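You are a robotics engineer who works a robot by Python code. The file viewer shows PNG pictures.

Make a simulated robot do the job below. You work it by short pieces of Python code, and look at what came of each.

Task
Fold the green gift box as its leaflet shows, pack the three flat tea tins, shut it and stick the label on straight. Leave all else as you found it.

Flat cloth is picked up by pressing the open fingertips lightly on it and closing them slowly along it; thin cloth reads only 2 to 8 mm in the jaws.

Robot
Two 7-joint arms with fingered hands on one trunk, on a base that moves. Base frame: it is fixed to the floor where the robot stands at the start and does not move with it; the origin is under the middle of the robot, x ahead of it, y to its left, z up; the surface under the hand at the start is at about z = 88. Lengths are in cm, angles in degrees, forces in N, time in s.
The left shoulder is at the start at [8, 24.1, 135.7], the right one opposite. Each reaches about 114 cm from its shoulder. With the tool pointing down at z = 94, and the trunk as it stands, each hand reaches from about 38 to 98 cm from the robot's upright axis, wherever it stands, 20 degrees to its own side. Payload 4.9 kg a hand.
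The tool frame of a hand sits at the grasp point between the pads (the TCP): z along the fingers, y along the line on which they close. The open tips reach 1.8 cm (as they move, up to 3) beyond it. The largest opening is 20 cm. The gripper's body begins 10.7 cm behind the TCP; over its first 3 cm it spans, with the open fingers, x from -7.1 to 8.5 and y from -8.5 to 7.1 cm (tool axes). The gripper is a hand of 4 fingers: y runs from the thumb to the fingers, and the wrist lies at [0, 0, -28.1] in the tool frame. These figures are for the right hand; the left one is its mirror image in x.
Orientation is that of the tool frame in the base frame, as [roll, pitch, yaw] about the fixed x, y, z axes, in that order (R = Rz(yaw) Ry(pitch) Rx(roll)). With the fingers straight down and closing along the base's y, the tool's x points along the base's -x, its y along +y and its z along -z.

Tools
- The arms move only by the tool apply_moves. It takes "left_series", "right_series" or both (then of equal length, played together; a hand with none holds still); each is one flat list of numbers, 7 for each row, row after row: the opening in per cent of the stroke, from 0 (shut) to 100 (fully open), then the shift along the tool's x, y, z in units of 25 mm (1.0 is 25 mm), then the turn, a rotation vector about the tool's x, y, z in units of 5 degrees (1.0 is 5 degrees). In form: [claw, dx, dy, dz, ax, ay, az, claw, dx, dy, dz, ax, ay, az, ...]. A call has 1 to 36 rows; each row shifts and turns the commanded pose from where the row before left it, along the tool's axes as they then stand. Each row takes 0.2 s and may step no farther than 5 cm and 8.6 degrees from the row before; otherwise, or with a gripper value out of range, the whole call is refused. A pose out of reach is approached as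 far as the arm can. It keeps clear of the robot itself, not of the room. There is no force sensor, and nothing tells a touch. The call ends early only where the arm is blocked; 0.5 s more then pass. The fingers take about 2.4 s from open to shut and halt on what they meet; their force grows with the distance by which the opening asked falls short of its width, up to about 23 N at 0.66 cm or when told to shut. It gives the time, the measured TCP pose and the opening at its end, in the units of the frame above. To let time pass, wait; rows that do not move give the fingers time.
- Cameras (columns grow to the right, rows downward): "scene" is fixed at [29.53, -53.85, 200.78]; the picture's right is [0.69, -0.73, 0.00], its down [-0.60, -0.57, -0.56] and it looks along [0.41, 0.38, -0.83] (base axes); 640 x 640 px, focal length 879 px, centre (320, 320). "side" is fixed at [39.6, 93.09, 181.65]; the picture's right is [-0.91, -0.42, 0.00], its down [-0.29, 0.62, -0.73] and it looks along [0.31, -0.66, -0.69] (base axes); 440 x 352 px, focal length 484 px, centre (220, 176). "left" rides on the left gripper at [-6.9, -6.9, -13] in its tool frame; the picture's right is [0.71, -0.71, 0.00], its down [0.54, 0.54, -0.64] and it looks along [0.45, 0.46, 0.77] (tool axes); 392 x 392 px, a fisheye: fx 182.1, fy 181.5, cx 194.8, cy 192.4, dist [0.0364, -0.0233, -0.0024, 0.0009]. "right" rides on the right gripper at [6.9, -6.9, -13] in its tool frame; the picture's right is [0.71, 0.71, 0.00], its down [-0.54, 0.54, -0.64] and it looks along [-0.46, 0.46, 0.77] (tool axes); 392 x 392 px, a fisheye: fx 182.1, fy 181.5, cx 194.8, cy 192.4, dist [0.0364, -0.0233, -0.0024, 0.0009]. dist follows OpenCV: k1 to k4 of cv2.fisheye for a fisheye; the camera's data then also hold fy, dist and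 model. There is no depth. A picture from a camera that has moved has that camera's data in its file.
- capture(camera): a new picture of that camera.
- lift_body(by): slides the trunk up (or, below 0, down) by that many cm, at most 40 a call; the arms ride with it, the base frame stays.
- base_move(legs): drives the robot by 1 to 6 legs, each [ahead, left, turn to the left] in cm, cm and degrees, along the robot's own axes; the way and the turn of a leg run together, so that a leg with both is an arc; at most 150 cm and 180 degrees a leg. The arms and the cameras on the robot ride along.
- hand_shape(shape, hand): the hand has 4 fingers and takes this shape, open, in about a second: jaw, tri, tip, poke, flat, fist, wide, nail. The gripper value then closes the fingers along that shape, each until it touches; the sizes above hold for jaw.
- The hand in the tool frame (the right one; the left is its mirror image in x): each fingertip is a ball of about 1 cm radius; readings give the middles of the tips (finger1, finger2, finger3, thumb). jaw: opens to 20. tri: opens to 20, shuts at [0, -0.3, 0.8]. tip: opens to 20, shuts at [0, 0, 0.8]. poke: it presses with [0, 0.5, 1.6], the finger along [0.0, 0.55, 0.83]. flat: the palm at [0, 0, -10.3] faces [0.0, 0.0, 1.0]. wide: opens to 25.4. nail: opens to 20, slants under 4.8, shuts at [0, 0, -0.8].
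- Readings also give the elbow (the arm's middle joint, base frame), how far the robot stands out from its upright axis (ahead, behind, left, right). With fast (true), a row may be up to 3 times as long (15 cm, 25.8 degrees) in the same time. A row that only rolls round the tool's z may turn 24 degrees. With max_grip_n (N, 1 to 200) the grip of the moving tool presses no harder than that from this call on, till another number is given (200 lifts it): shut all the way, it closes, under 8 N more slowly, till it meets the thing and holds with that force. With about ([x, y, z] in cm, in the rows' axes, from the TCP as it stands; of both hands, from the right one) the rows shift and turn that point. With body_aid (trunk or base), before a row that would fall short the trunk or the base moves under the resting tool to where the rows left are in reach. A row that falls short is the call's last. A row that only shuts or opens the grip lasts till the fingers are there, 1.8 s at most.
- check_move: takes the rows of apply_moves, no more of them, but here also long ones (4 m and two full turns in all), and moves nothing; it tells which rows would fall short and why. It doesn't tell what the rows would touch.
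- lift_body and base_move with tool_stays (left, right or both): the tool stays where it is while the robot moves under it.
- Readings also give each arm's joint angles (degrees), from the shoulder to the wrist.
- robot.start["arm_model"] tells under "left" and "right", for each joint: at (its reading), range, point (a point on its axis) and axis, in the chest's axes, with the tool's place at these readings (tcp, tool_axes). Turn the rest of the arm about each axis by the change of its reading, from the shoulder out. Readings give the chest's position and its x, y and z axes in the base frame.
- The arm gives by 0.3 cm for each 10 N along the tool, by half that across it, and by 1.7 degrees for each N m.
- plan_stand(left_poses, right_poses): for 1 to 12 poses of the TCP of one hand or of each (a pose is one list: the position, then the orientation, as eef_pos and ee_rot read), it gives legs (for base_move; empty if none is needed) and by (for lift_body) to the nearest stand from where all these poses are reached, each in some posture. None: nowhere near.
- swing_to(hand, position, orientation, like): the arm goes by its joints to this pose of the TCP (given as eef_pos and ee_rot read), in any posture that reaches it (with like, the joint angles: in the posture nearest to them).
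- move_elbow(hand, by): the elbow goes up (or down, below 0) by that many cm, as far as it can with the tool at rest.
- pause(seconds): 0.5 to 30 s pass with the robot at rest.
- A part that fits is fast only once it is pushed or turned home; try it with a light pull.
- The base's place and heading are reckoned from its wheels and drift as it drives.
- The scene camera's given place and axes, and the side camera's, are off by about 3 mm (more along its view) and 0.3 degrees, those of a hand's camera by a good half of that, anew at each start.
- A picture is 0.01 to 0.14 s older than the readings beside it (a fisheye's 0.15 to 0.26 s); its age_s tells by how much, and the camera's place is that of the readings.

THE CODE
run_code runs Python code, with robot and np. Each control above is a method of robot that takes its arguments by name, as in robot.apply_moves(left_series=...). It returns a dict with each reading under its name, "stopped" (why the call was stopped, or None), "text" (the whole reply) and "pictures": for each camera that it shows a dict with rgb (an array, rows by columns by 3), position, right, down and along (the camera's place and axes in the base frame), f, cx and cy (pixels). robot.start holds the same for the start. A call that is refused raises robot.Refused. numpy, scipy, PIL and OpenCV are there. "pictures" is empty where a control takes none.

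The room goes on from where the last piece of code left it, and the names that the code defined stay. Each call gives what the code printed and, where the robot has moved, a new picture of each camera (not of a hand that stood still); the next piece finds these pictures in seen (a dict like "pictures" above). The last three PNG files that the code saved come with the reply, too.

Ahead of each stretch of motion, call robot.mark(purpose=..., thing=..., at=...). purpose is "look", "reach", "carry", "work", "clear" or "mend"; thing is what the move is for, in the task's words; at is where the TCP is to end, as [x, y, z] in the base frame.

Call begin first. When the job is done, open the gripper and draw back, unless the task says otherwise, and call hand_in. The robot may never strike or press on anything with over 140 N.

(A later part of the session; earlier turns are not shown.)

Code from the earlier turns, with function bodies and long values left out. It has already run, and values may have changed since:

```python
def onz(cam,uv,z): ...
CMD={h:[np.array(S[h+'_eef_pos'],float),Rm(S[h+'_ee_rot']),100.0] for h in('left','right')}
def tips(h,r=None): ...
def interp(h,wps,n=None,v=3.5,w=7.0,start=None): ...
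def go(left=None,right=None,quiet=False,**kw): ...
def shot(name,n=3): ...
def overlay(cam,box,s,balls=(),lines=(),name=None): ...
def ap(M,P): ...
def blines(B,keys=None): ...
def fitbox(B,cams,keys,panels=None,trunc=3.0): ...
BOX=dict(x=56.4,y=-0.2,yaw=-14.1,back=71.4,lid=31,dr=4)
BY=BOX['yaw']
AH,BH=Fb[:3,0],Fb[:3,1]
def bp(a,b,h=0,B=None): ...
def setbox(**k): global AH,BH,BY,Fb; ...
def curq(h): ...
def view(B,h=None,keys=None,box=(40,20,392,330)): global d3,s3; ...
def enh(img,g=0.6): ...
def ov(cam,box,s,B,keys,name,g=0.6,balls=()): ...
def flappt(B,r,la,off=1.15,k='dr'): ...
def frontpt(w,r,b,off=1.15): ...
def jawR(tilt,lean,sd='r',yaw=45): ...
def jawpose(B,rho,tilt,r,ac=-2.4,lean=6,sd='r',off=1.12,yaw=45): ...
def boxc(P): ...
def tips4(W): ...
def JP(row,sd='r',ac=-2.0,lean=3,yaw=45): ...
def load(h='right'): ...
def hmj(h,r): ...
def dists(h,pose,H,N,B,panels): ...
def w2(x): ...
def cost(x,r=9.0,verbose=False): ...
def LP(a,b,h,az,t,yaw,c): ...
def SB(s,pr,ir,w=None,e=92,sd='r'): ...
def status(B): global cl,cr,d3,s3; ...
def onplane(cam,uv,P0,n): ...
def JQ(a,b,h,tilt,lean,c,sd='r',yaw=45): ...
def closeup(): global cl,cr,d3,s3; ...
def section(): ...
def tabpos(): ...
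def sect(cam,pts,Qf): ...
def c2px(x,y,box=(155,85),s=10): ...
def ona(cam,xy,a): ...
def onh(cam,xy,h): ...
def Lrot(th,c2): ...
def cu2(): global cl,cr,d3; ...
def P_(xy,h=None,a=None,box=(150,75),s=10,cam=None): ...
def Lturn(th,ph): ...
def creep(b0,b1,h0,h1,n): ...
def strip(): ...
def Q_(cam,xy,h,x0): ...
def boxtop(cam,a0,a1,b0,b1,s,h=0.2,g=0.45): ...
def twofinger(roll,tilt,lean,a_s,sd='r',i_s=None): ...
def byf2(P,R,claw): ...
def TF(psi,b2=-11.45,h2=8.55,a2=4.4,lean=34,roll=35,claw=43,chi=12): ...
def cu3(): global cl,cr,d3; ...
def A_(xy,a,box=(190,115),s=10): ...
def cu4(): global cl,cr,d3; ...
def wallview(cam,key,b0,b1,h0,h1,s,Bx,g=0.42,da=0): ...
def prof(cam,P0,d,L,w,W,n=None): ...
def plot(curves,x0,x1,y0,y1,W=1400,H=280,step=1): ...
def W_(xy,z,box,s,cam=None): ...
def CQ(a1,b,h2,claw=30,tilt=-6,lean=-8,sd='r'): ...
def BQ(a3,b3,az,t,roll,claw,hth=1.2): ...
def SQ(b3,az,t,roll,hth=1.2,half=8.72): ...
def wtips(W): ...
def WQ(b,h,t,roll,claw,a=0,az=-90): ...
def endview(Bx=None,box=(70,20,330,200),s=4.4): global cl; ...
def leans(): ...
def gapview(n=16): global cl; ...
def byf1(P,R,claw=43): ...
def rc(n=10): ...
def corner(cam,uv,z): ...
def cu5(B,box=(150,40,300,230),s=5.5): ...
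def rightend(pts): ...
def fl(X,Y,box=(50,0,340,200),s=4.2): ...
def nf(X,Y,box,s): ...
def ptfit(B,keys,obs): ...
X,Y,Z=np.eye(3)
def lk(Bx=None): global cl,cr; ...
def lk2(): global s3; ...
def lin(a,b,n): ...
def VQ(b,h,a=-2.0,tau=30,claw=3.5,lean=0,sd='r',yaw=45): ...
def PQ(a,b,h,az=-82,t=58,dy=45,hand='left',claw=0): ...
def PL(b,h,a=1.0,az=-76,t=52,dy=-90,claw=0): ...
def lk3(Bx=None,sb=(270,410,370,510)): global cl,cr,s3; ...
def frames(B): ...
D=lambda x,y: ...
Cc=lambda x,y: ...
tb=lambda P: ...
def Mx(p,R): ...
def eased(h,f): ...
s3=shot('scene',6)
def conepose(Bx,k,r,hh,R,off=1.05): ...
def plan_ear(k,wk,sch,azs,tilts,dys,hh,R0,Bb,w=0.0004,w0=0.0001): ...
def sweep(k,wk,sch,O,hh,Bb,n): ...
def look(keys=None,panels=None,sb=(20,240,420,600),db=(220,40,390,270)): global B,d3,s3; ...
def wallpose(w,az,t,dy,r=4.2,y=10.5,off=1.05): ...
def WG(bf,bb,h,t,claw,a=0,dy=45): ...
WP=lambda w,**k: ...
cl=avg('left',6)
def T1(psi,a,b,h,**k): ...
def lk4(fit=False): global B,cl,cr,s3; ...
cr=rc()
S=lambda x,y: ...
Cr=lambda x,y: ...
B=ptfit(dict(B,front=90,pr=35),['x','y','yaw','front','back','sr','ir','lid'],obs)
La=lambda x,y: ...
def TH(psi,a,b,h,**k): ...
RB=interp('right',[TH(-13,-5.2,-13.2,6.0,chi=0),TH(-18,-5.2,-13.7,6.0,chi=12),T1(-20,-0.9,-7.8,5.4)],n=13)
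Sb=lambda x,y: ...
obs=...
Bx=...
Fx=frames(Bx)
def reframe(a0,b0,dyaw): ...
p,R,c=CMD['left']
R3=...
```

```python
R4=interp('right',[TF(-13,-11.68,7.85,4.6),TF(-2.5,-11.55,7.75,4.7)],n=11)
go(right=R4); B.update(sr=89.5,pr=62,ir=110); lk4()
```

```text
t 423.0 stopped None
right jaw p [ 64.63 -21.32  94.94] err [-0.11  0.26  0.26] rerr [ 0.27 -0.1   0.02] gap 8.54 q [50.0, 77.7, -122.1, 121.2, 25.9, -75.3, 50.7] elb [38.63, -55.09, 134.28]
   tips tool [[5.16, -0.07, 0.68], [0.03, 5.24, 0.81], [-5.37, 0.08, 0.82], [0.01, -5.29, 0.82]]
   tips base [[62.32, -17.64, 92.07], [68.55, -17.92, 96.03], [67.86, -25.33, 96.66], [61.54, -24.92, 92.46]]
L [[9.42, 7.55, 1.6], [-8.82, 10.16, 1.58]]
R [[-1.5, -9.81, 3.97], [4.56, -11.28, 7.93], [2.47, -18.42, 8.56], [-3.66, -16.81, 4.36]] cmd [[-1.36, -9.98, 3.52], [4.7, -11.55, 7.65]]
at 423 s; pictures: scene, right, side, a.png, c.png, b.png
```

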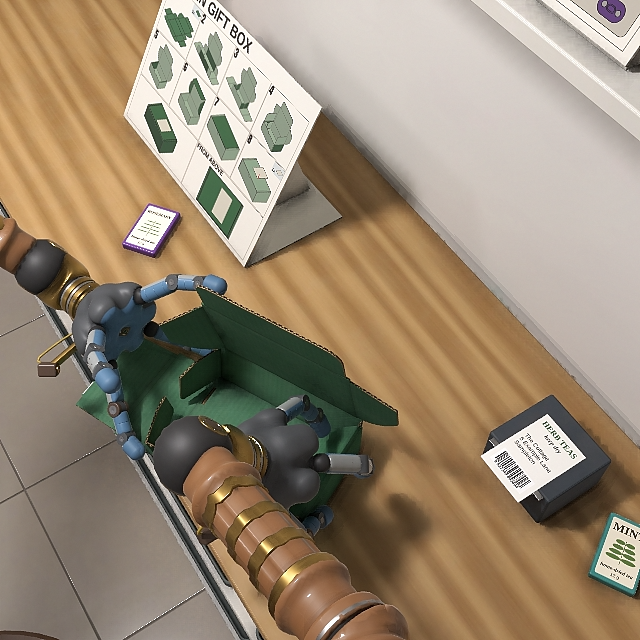

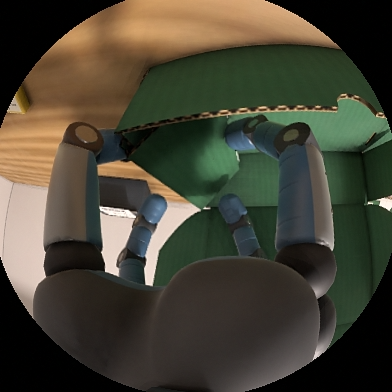

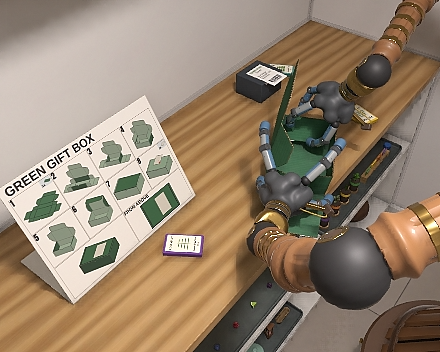

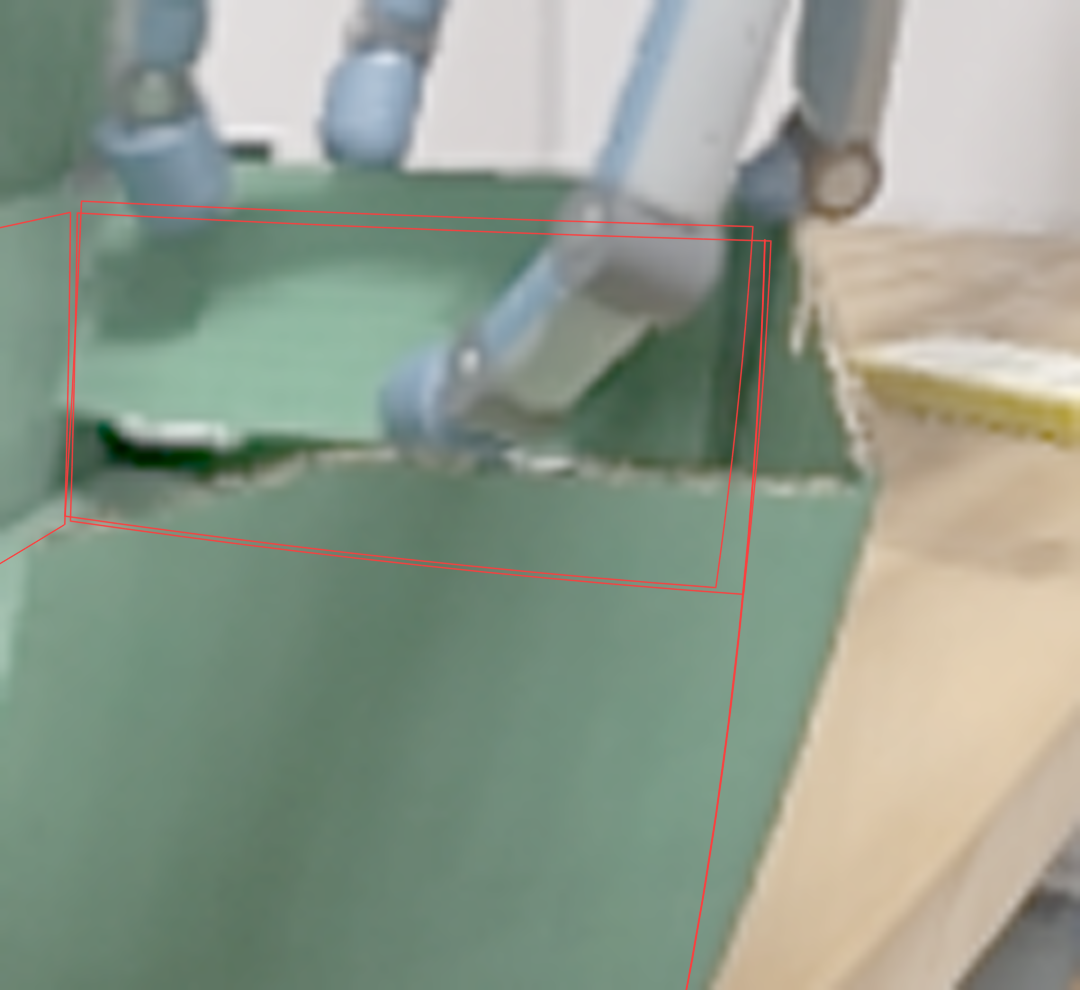

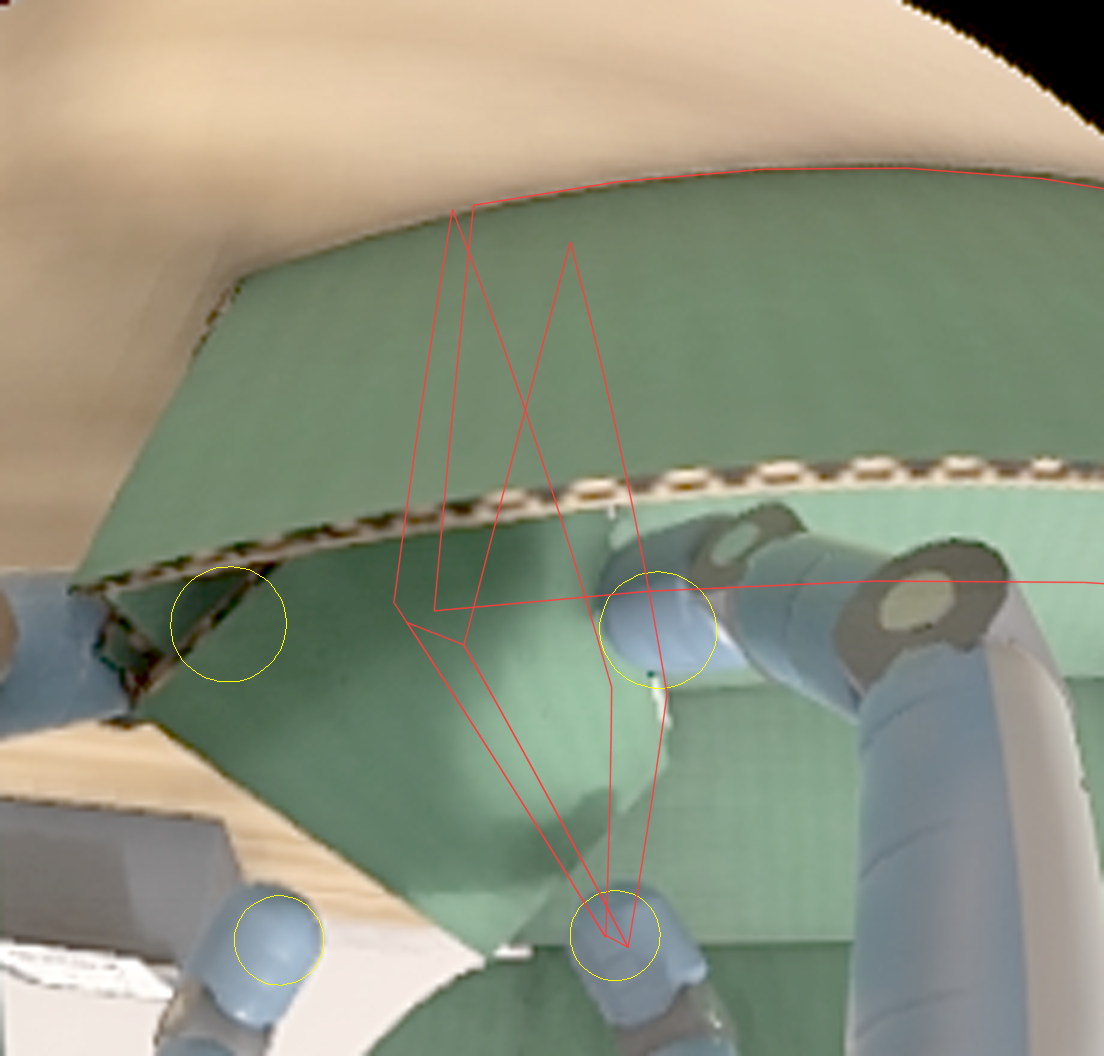

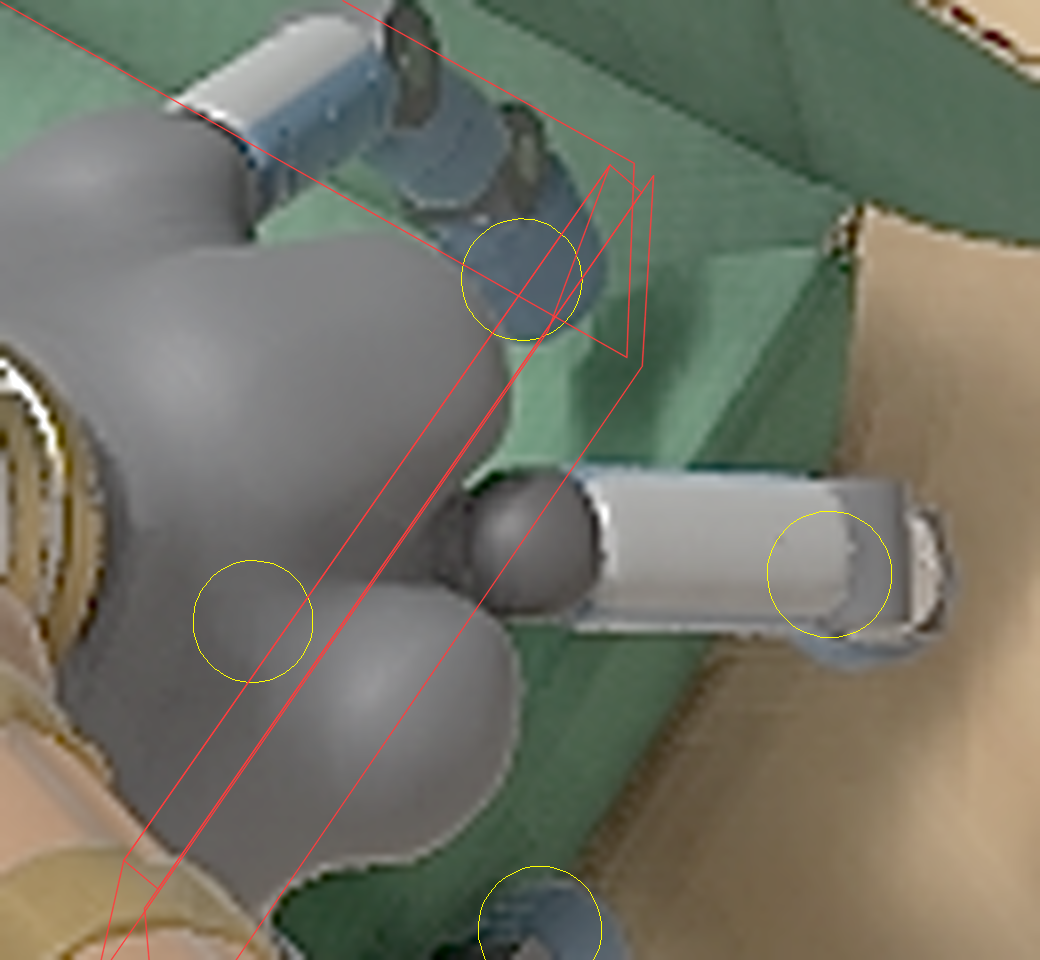

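```python
d3=shot('side',6)
obs=[(cr,'front',[0,11.55,0],Cr(243,277)),(cr,'front',[7.35,11.55,0],Cr(80,592)),(cr,'ir',[0,-7.3,0],Cr(138,692)),
(s3,'sr',[7.28,7.68,-0.1],Sb(855,255)),(s3,'back',[7.33,-11.55,0],Sb(865,205)),(s3,'ir',[7.08,7.1,0],Sb(700,255)),
(cl,'front',[7.35,-11.55,0],La(870,482)),(cl,'front',[7.35,11.55,0],La(797,225)),(s3,'il',[7.08,7.1,0],np.array([76,405.]))]
B=ptfit(dict(B,x=62.6,y=-11.3,front=76,back=78,pr=25,ir=110),['x','y','yaw','front','back','sr'],[o for i,o in enumerate(obs) if i!=5])
B=fitbox(B,[s3,d3],['x','y','yaw','back','lid','dl'],panels=['base','back','lid','tuck','dl','dr','il','ebl']); print(B)
setbox(x=B['x'],y=B['y'],yaw=B['yaw'])
overlay(dict(s3,rgb=enh(s3['rgb'],.7)),(20,240,420,600),2.875,lines=blines(B),name='b.png')
overlay(dict(cr,rgb=enh(cr['rgb'],.45)),(100,10,330,230),4.8,balls=tips('right'),lines=blines(B,['sr','pr','ir','front']),name='c.png')
overlay(dict(cl,rgb=enh(cl['rgb'],.5)),(100,0,392,300),3.4,balls=tips('left'),lines=blines(B,['ebl','back','efl','front','ir']),name='a.png')
print(boxc(tips('left')).round(1).tolist(),boxc(tips('right')).round(1).tolist())
```

```text
{'x': 62.72, 'y': -11.43, 'yaw': 11.69, 'front': 83.06, 'back': 80.4, 'sr': 90.86} [[0.1, -0.2], [-0.7, 5.5], [0.1, 5.1], [-1.2, 1.7], [0.1, 0.0], [1.4, -0.1], [-0.3, -0.4], [-0.7, -1.9]]
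{'x': 62.49, 'y': -11.56, 'yaw': 11.45, 'back': 79.3, 'lid': 23.11, 'dr': -2.88, 'front': 83.06, 'efr': 90, 'ebr': 90, 'sr': 90.86, 'pr': 25, 'ir': 110, 'dl': 44.95, 'efl': 76, 'ebl': 74, 'sl': 0}
[[-8.5, 14.0, 20.2], [9.8, 11.4, 20.0], [9.7, 11.3, 1.6], [-8.5, 14.1, 1.6]] [[-1.4, -5.9, 4.0], [4.7, -7.4, 7.9], [2.5, -14.6, 8.6], [-3.6, -12.9, 4.4]]
at 423 s; pictures: b.png, c.png, a.png
```

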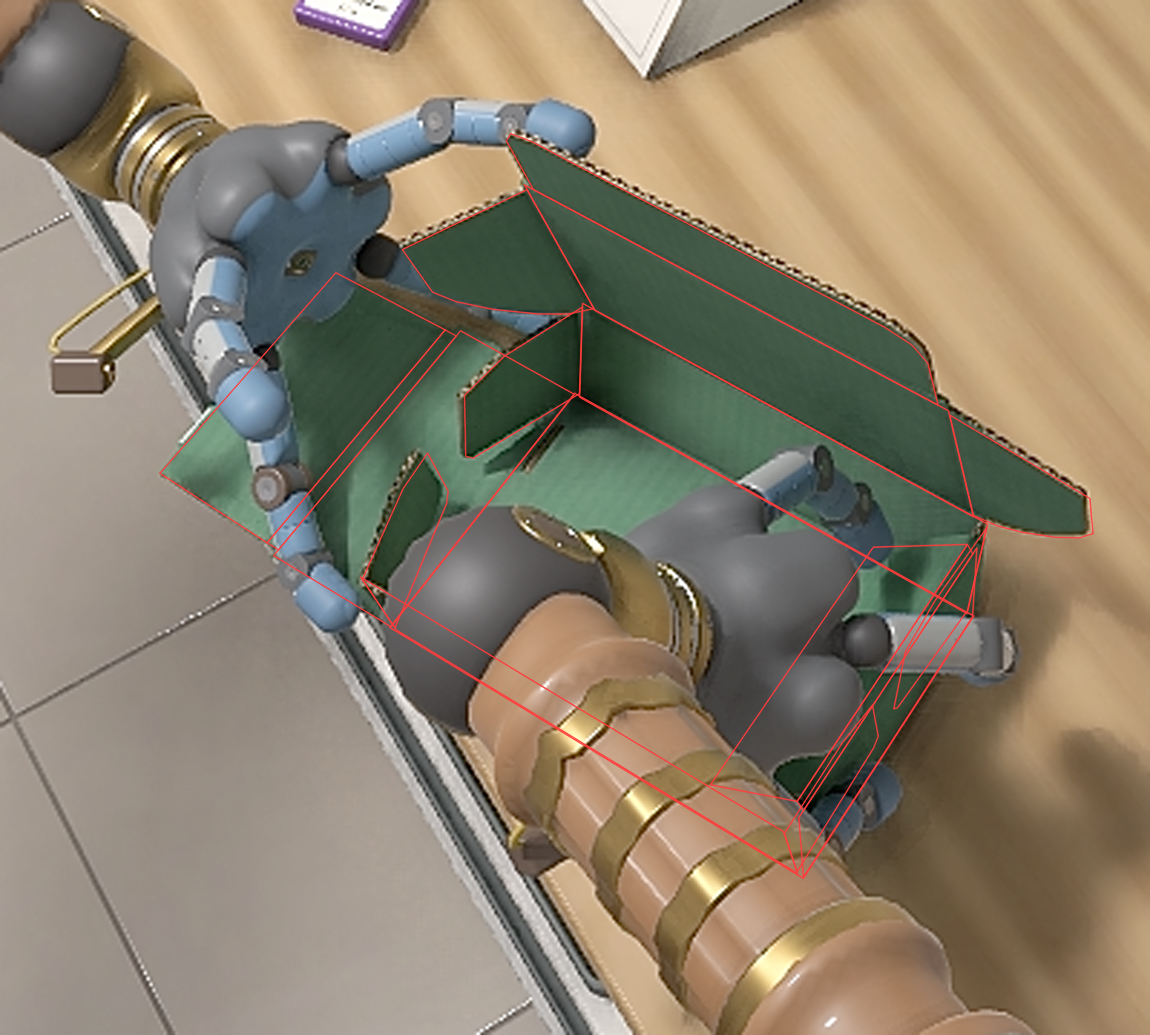

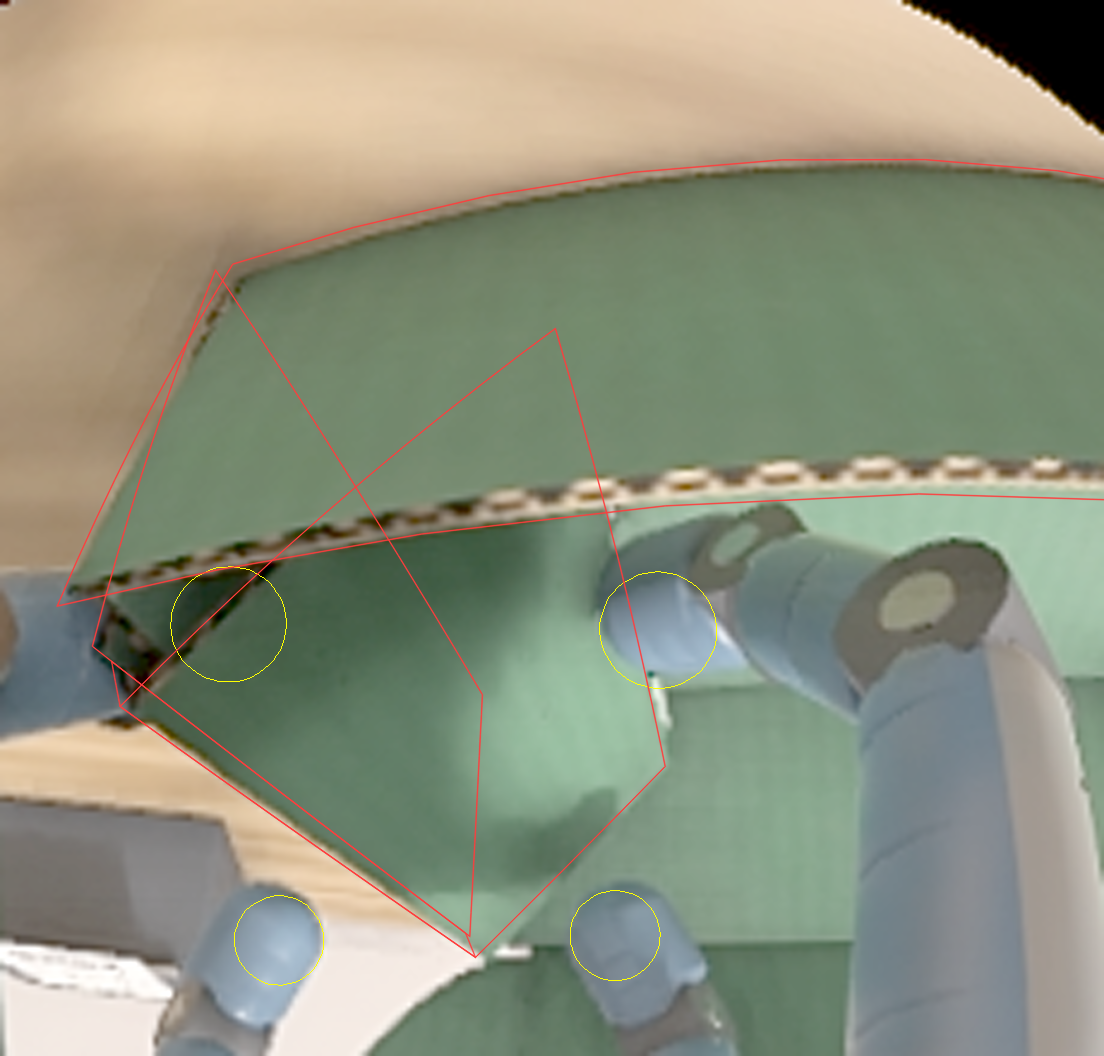

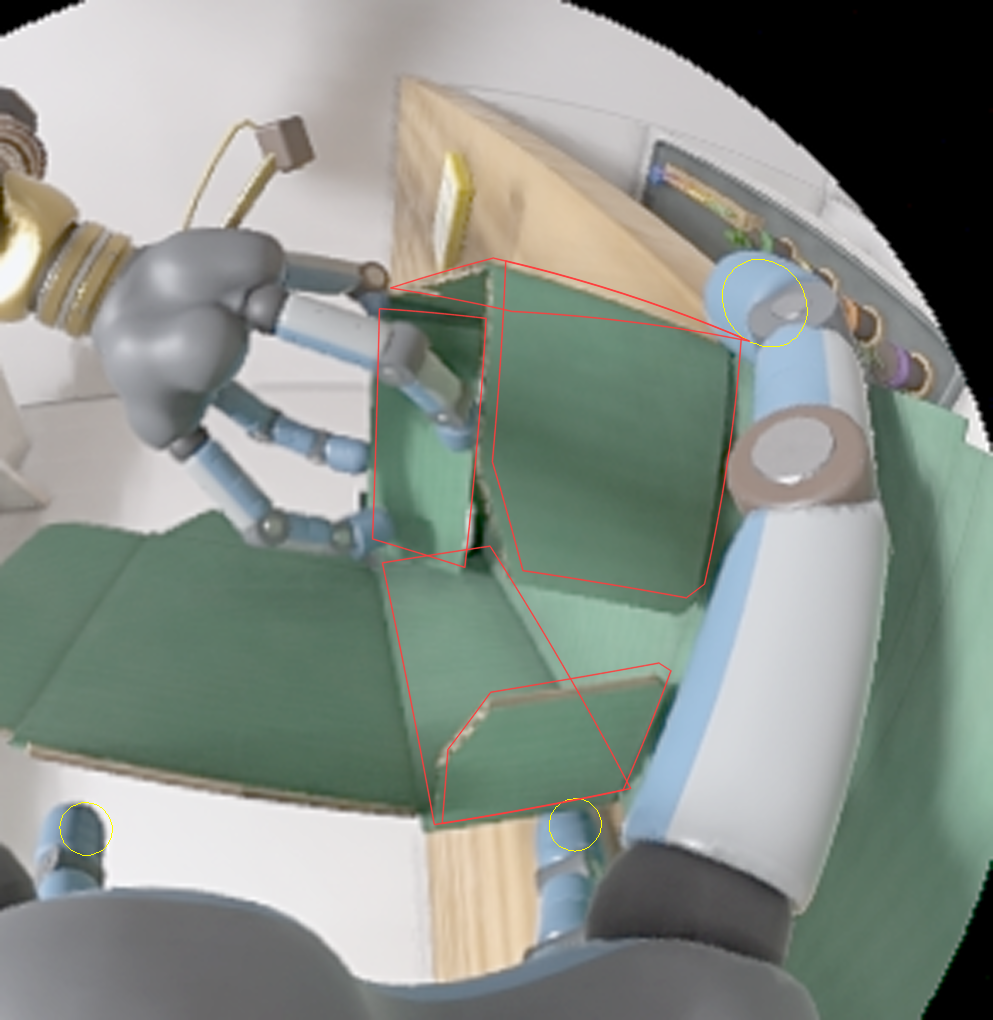

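```python
print(B)
lk4()
```

```text
{'x': 62.49, 'y': -11.56, 'yaw': 11.45, 'back': 79.3, 'lid': 23.11, 'dr': -2.88, 'front': 83.06, 'efr': 90, 'ebr': 90, 'sr': 90.86, 'pr': 25, 'ir': 110, 'dl': 44.95, 'efl': 76, 'ebl': 74, 'sl': 0}
L [[9.68, 11.35, 1.6], [-8.54, 14.1, 1.58]]
R [[-1.37, -5.92, 3.97], [4.68, -7.44, 7.93], [2.53, -14.57, 8.56], [-3.58, -12.91, 4.36]] cmd [[-1.23, -6.1, 3.52], [4.81, -7.71, 7.65]]
at 423 s; pictures: a.png, c.png, b.png
```

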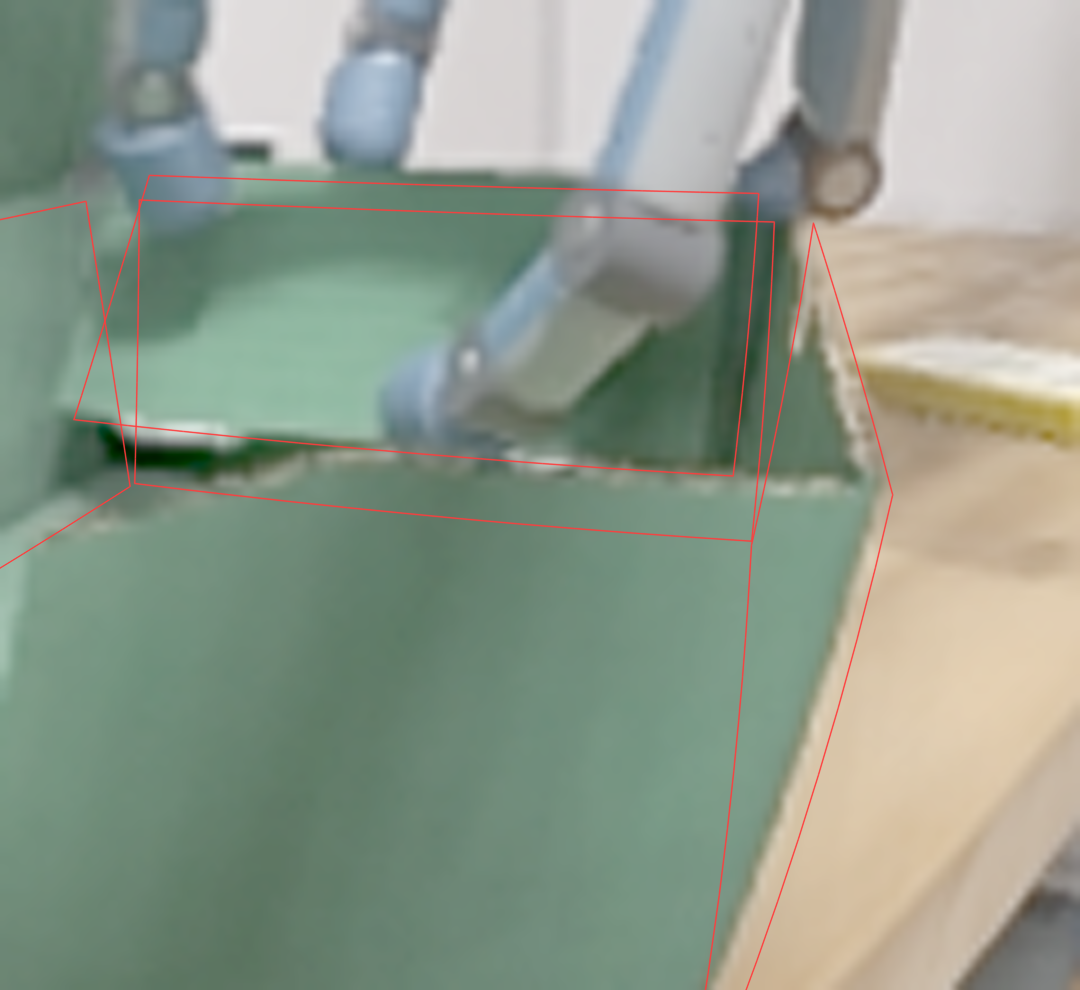

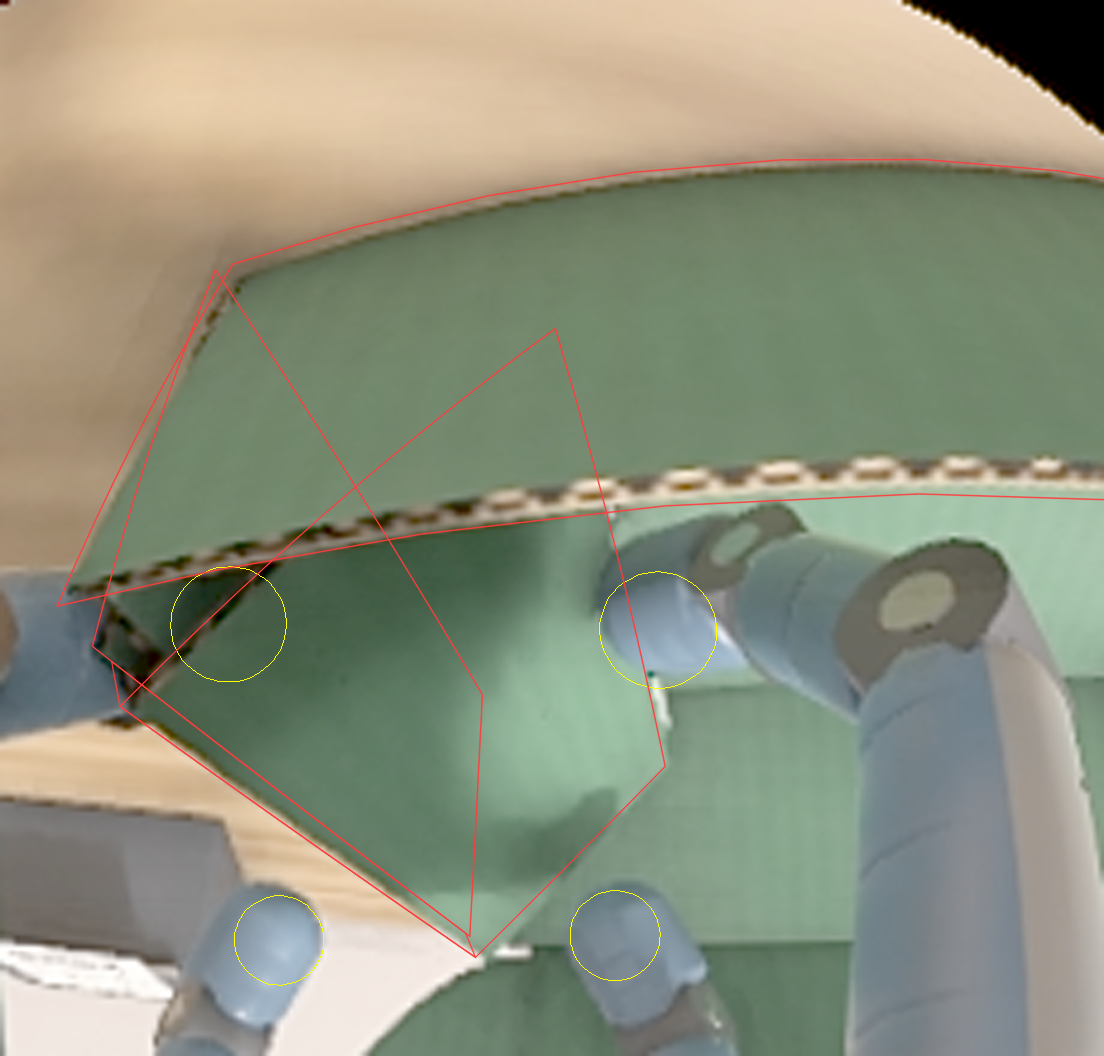

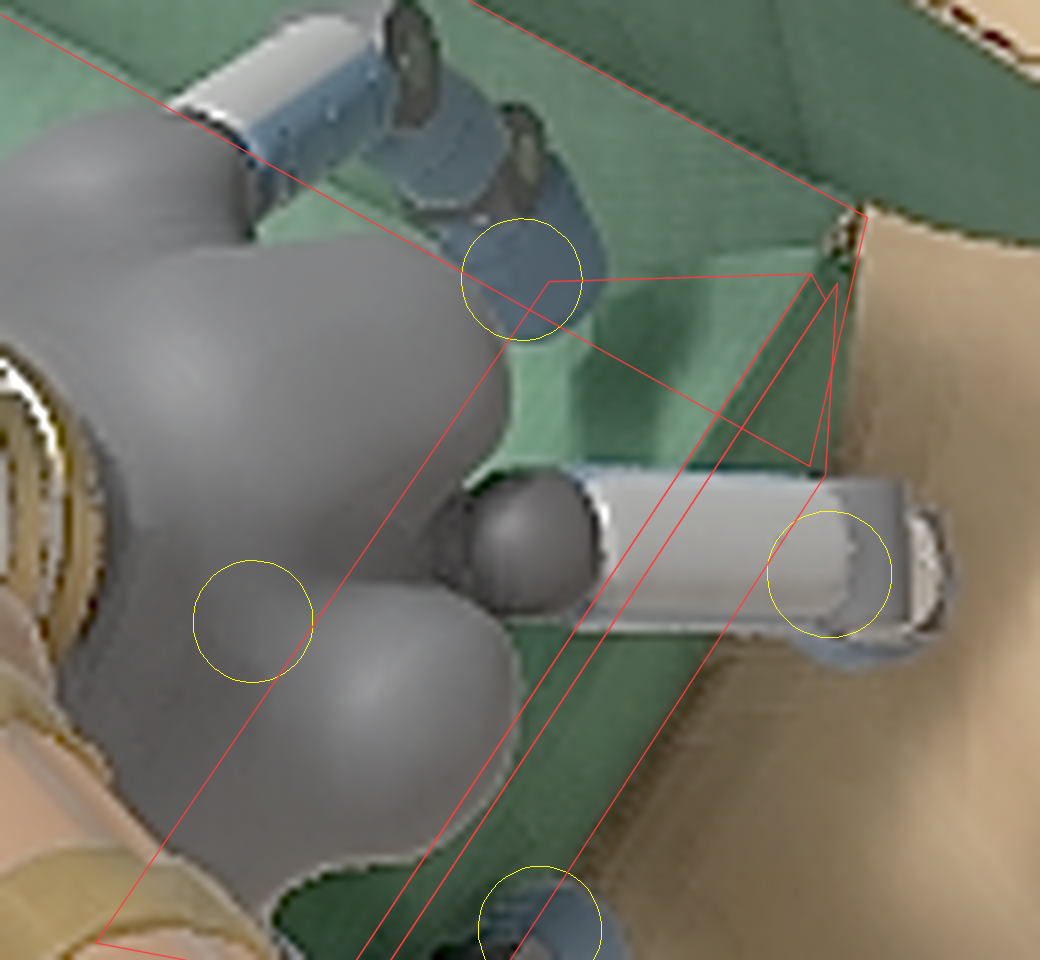

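```python
from PIL import Image
for c in ['scene','side','left']:
    r=robot.capture(camera=c)
    im=r['pictures'][c]['rgb']
    s={'scene':2,'side':3,'left':3}[c]
    Image.fromarray(im).resize((im.shape[1]*s,im.shape[0]*s),Image.LANCZOS).save(c+'.png')
```

```text
at 423 s; pictures: scene.png, side.png, left.png
```

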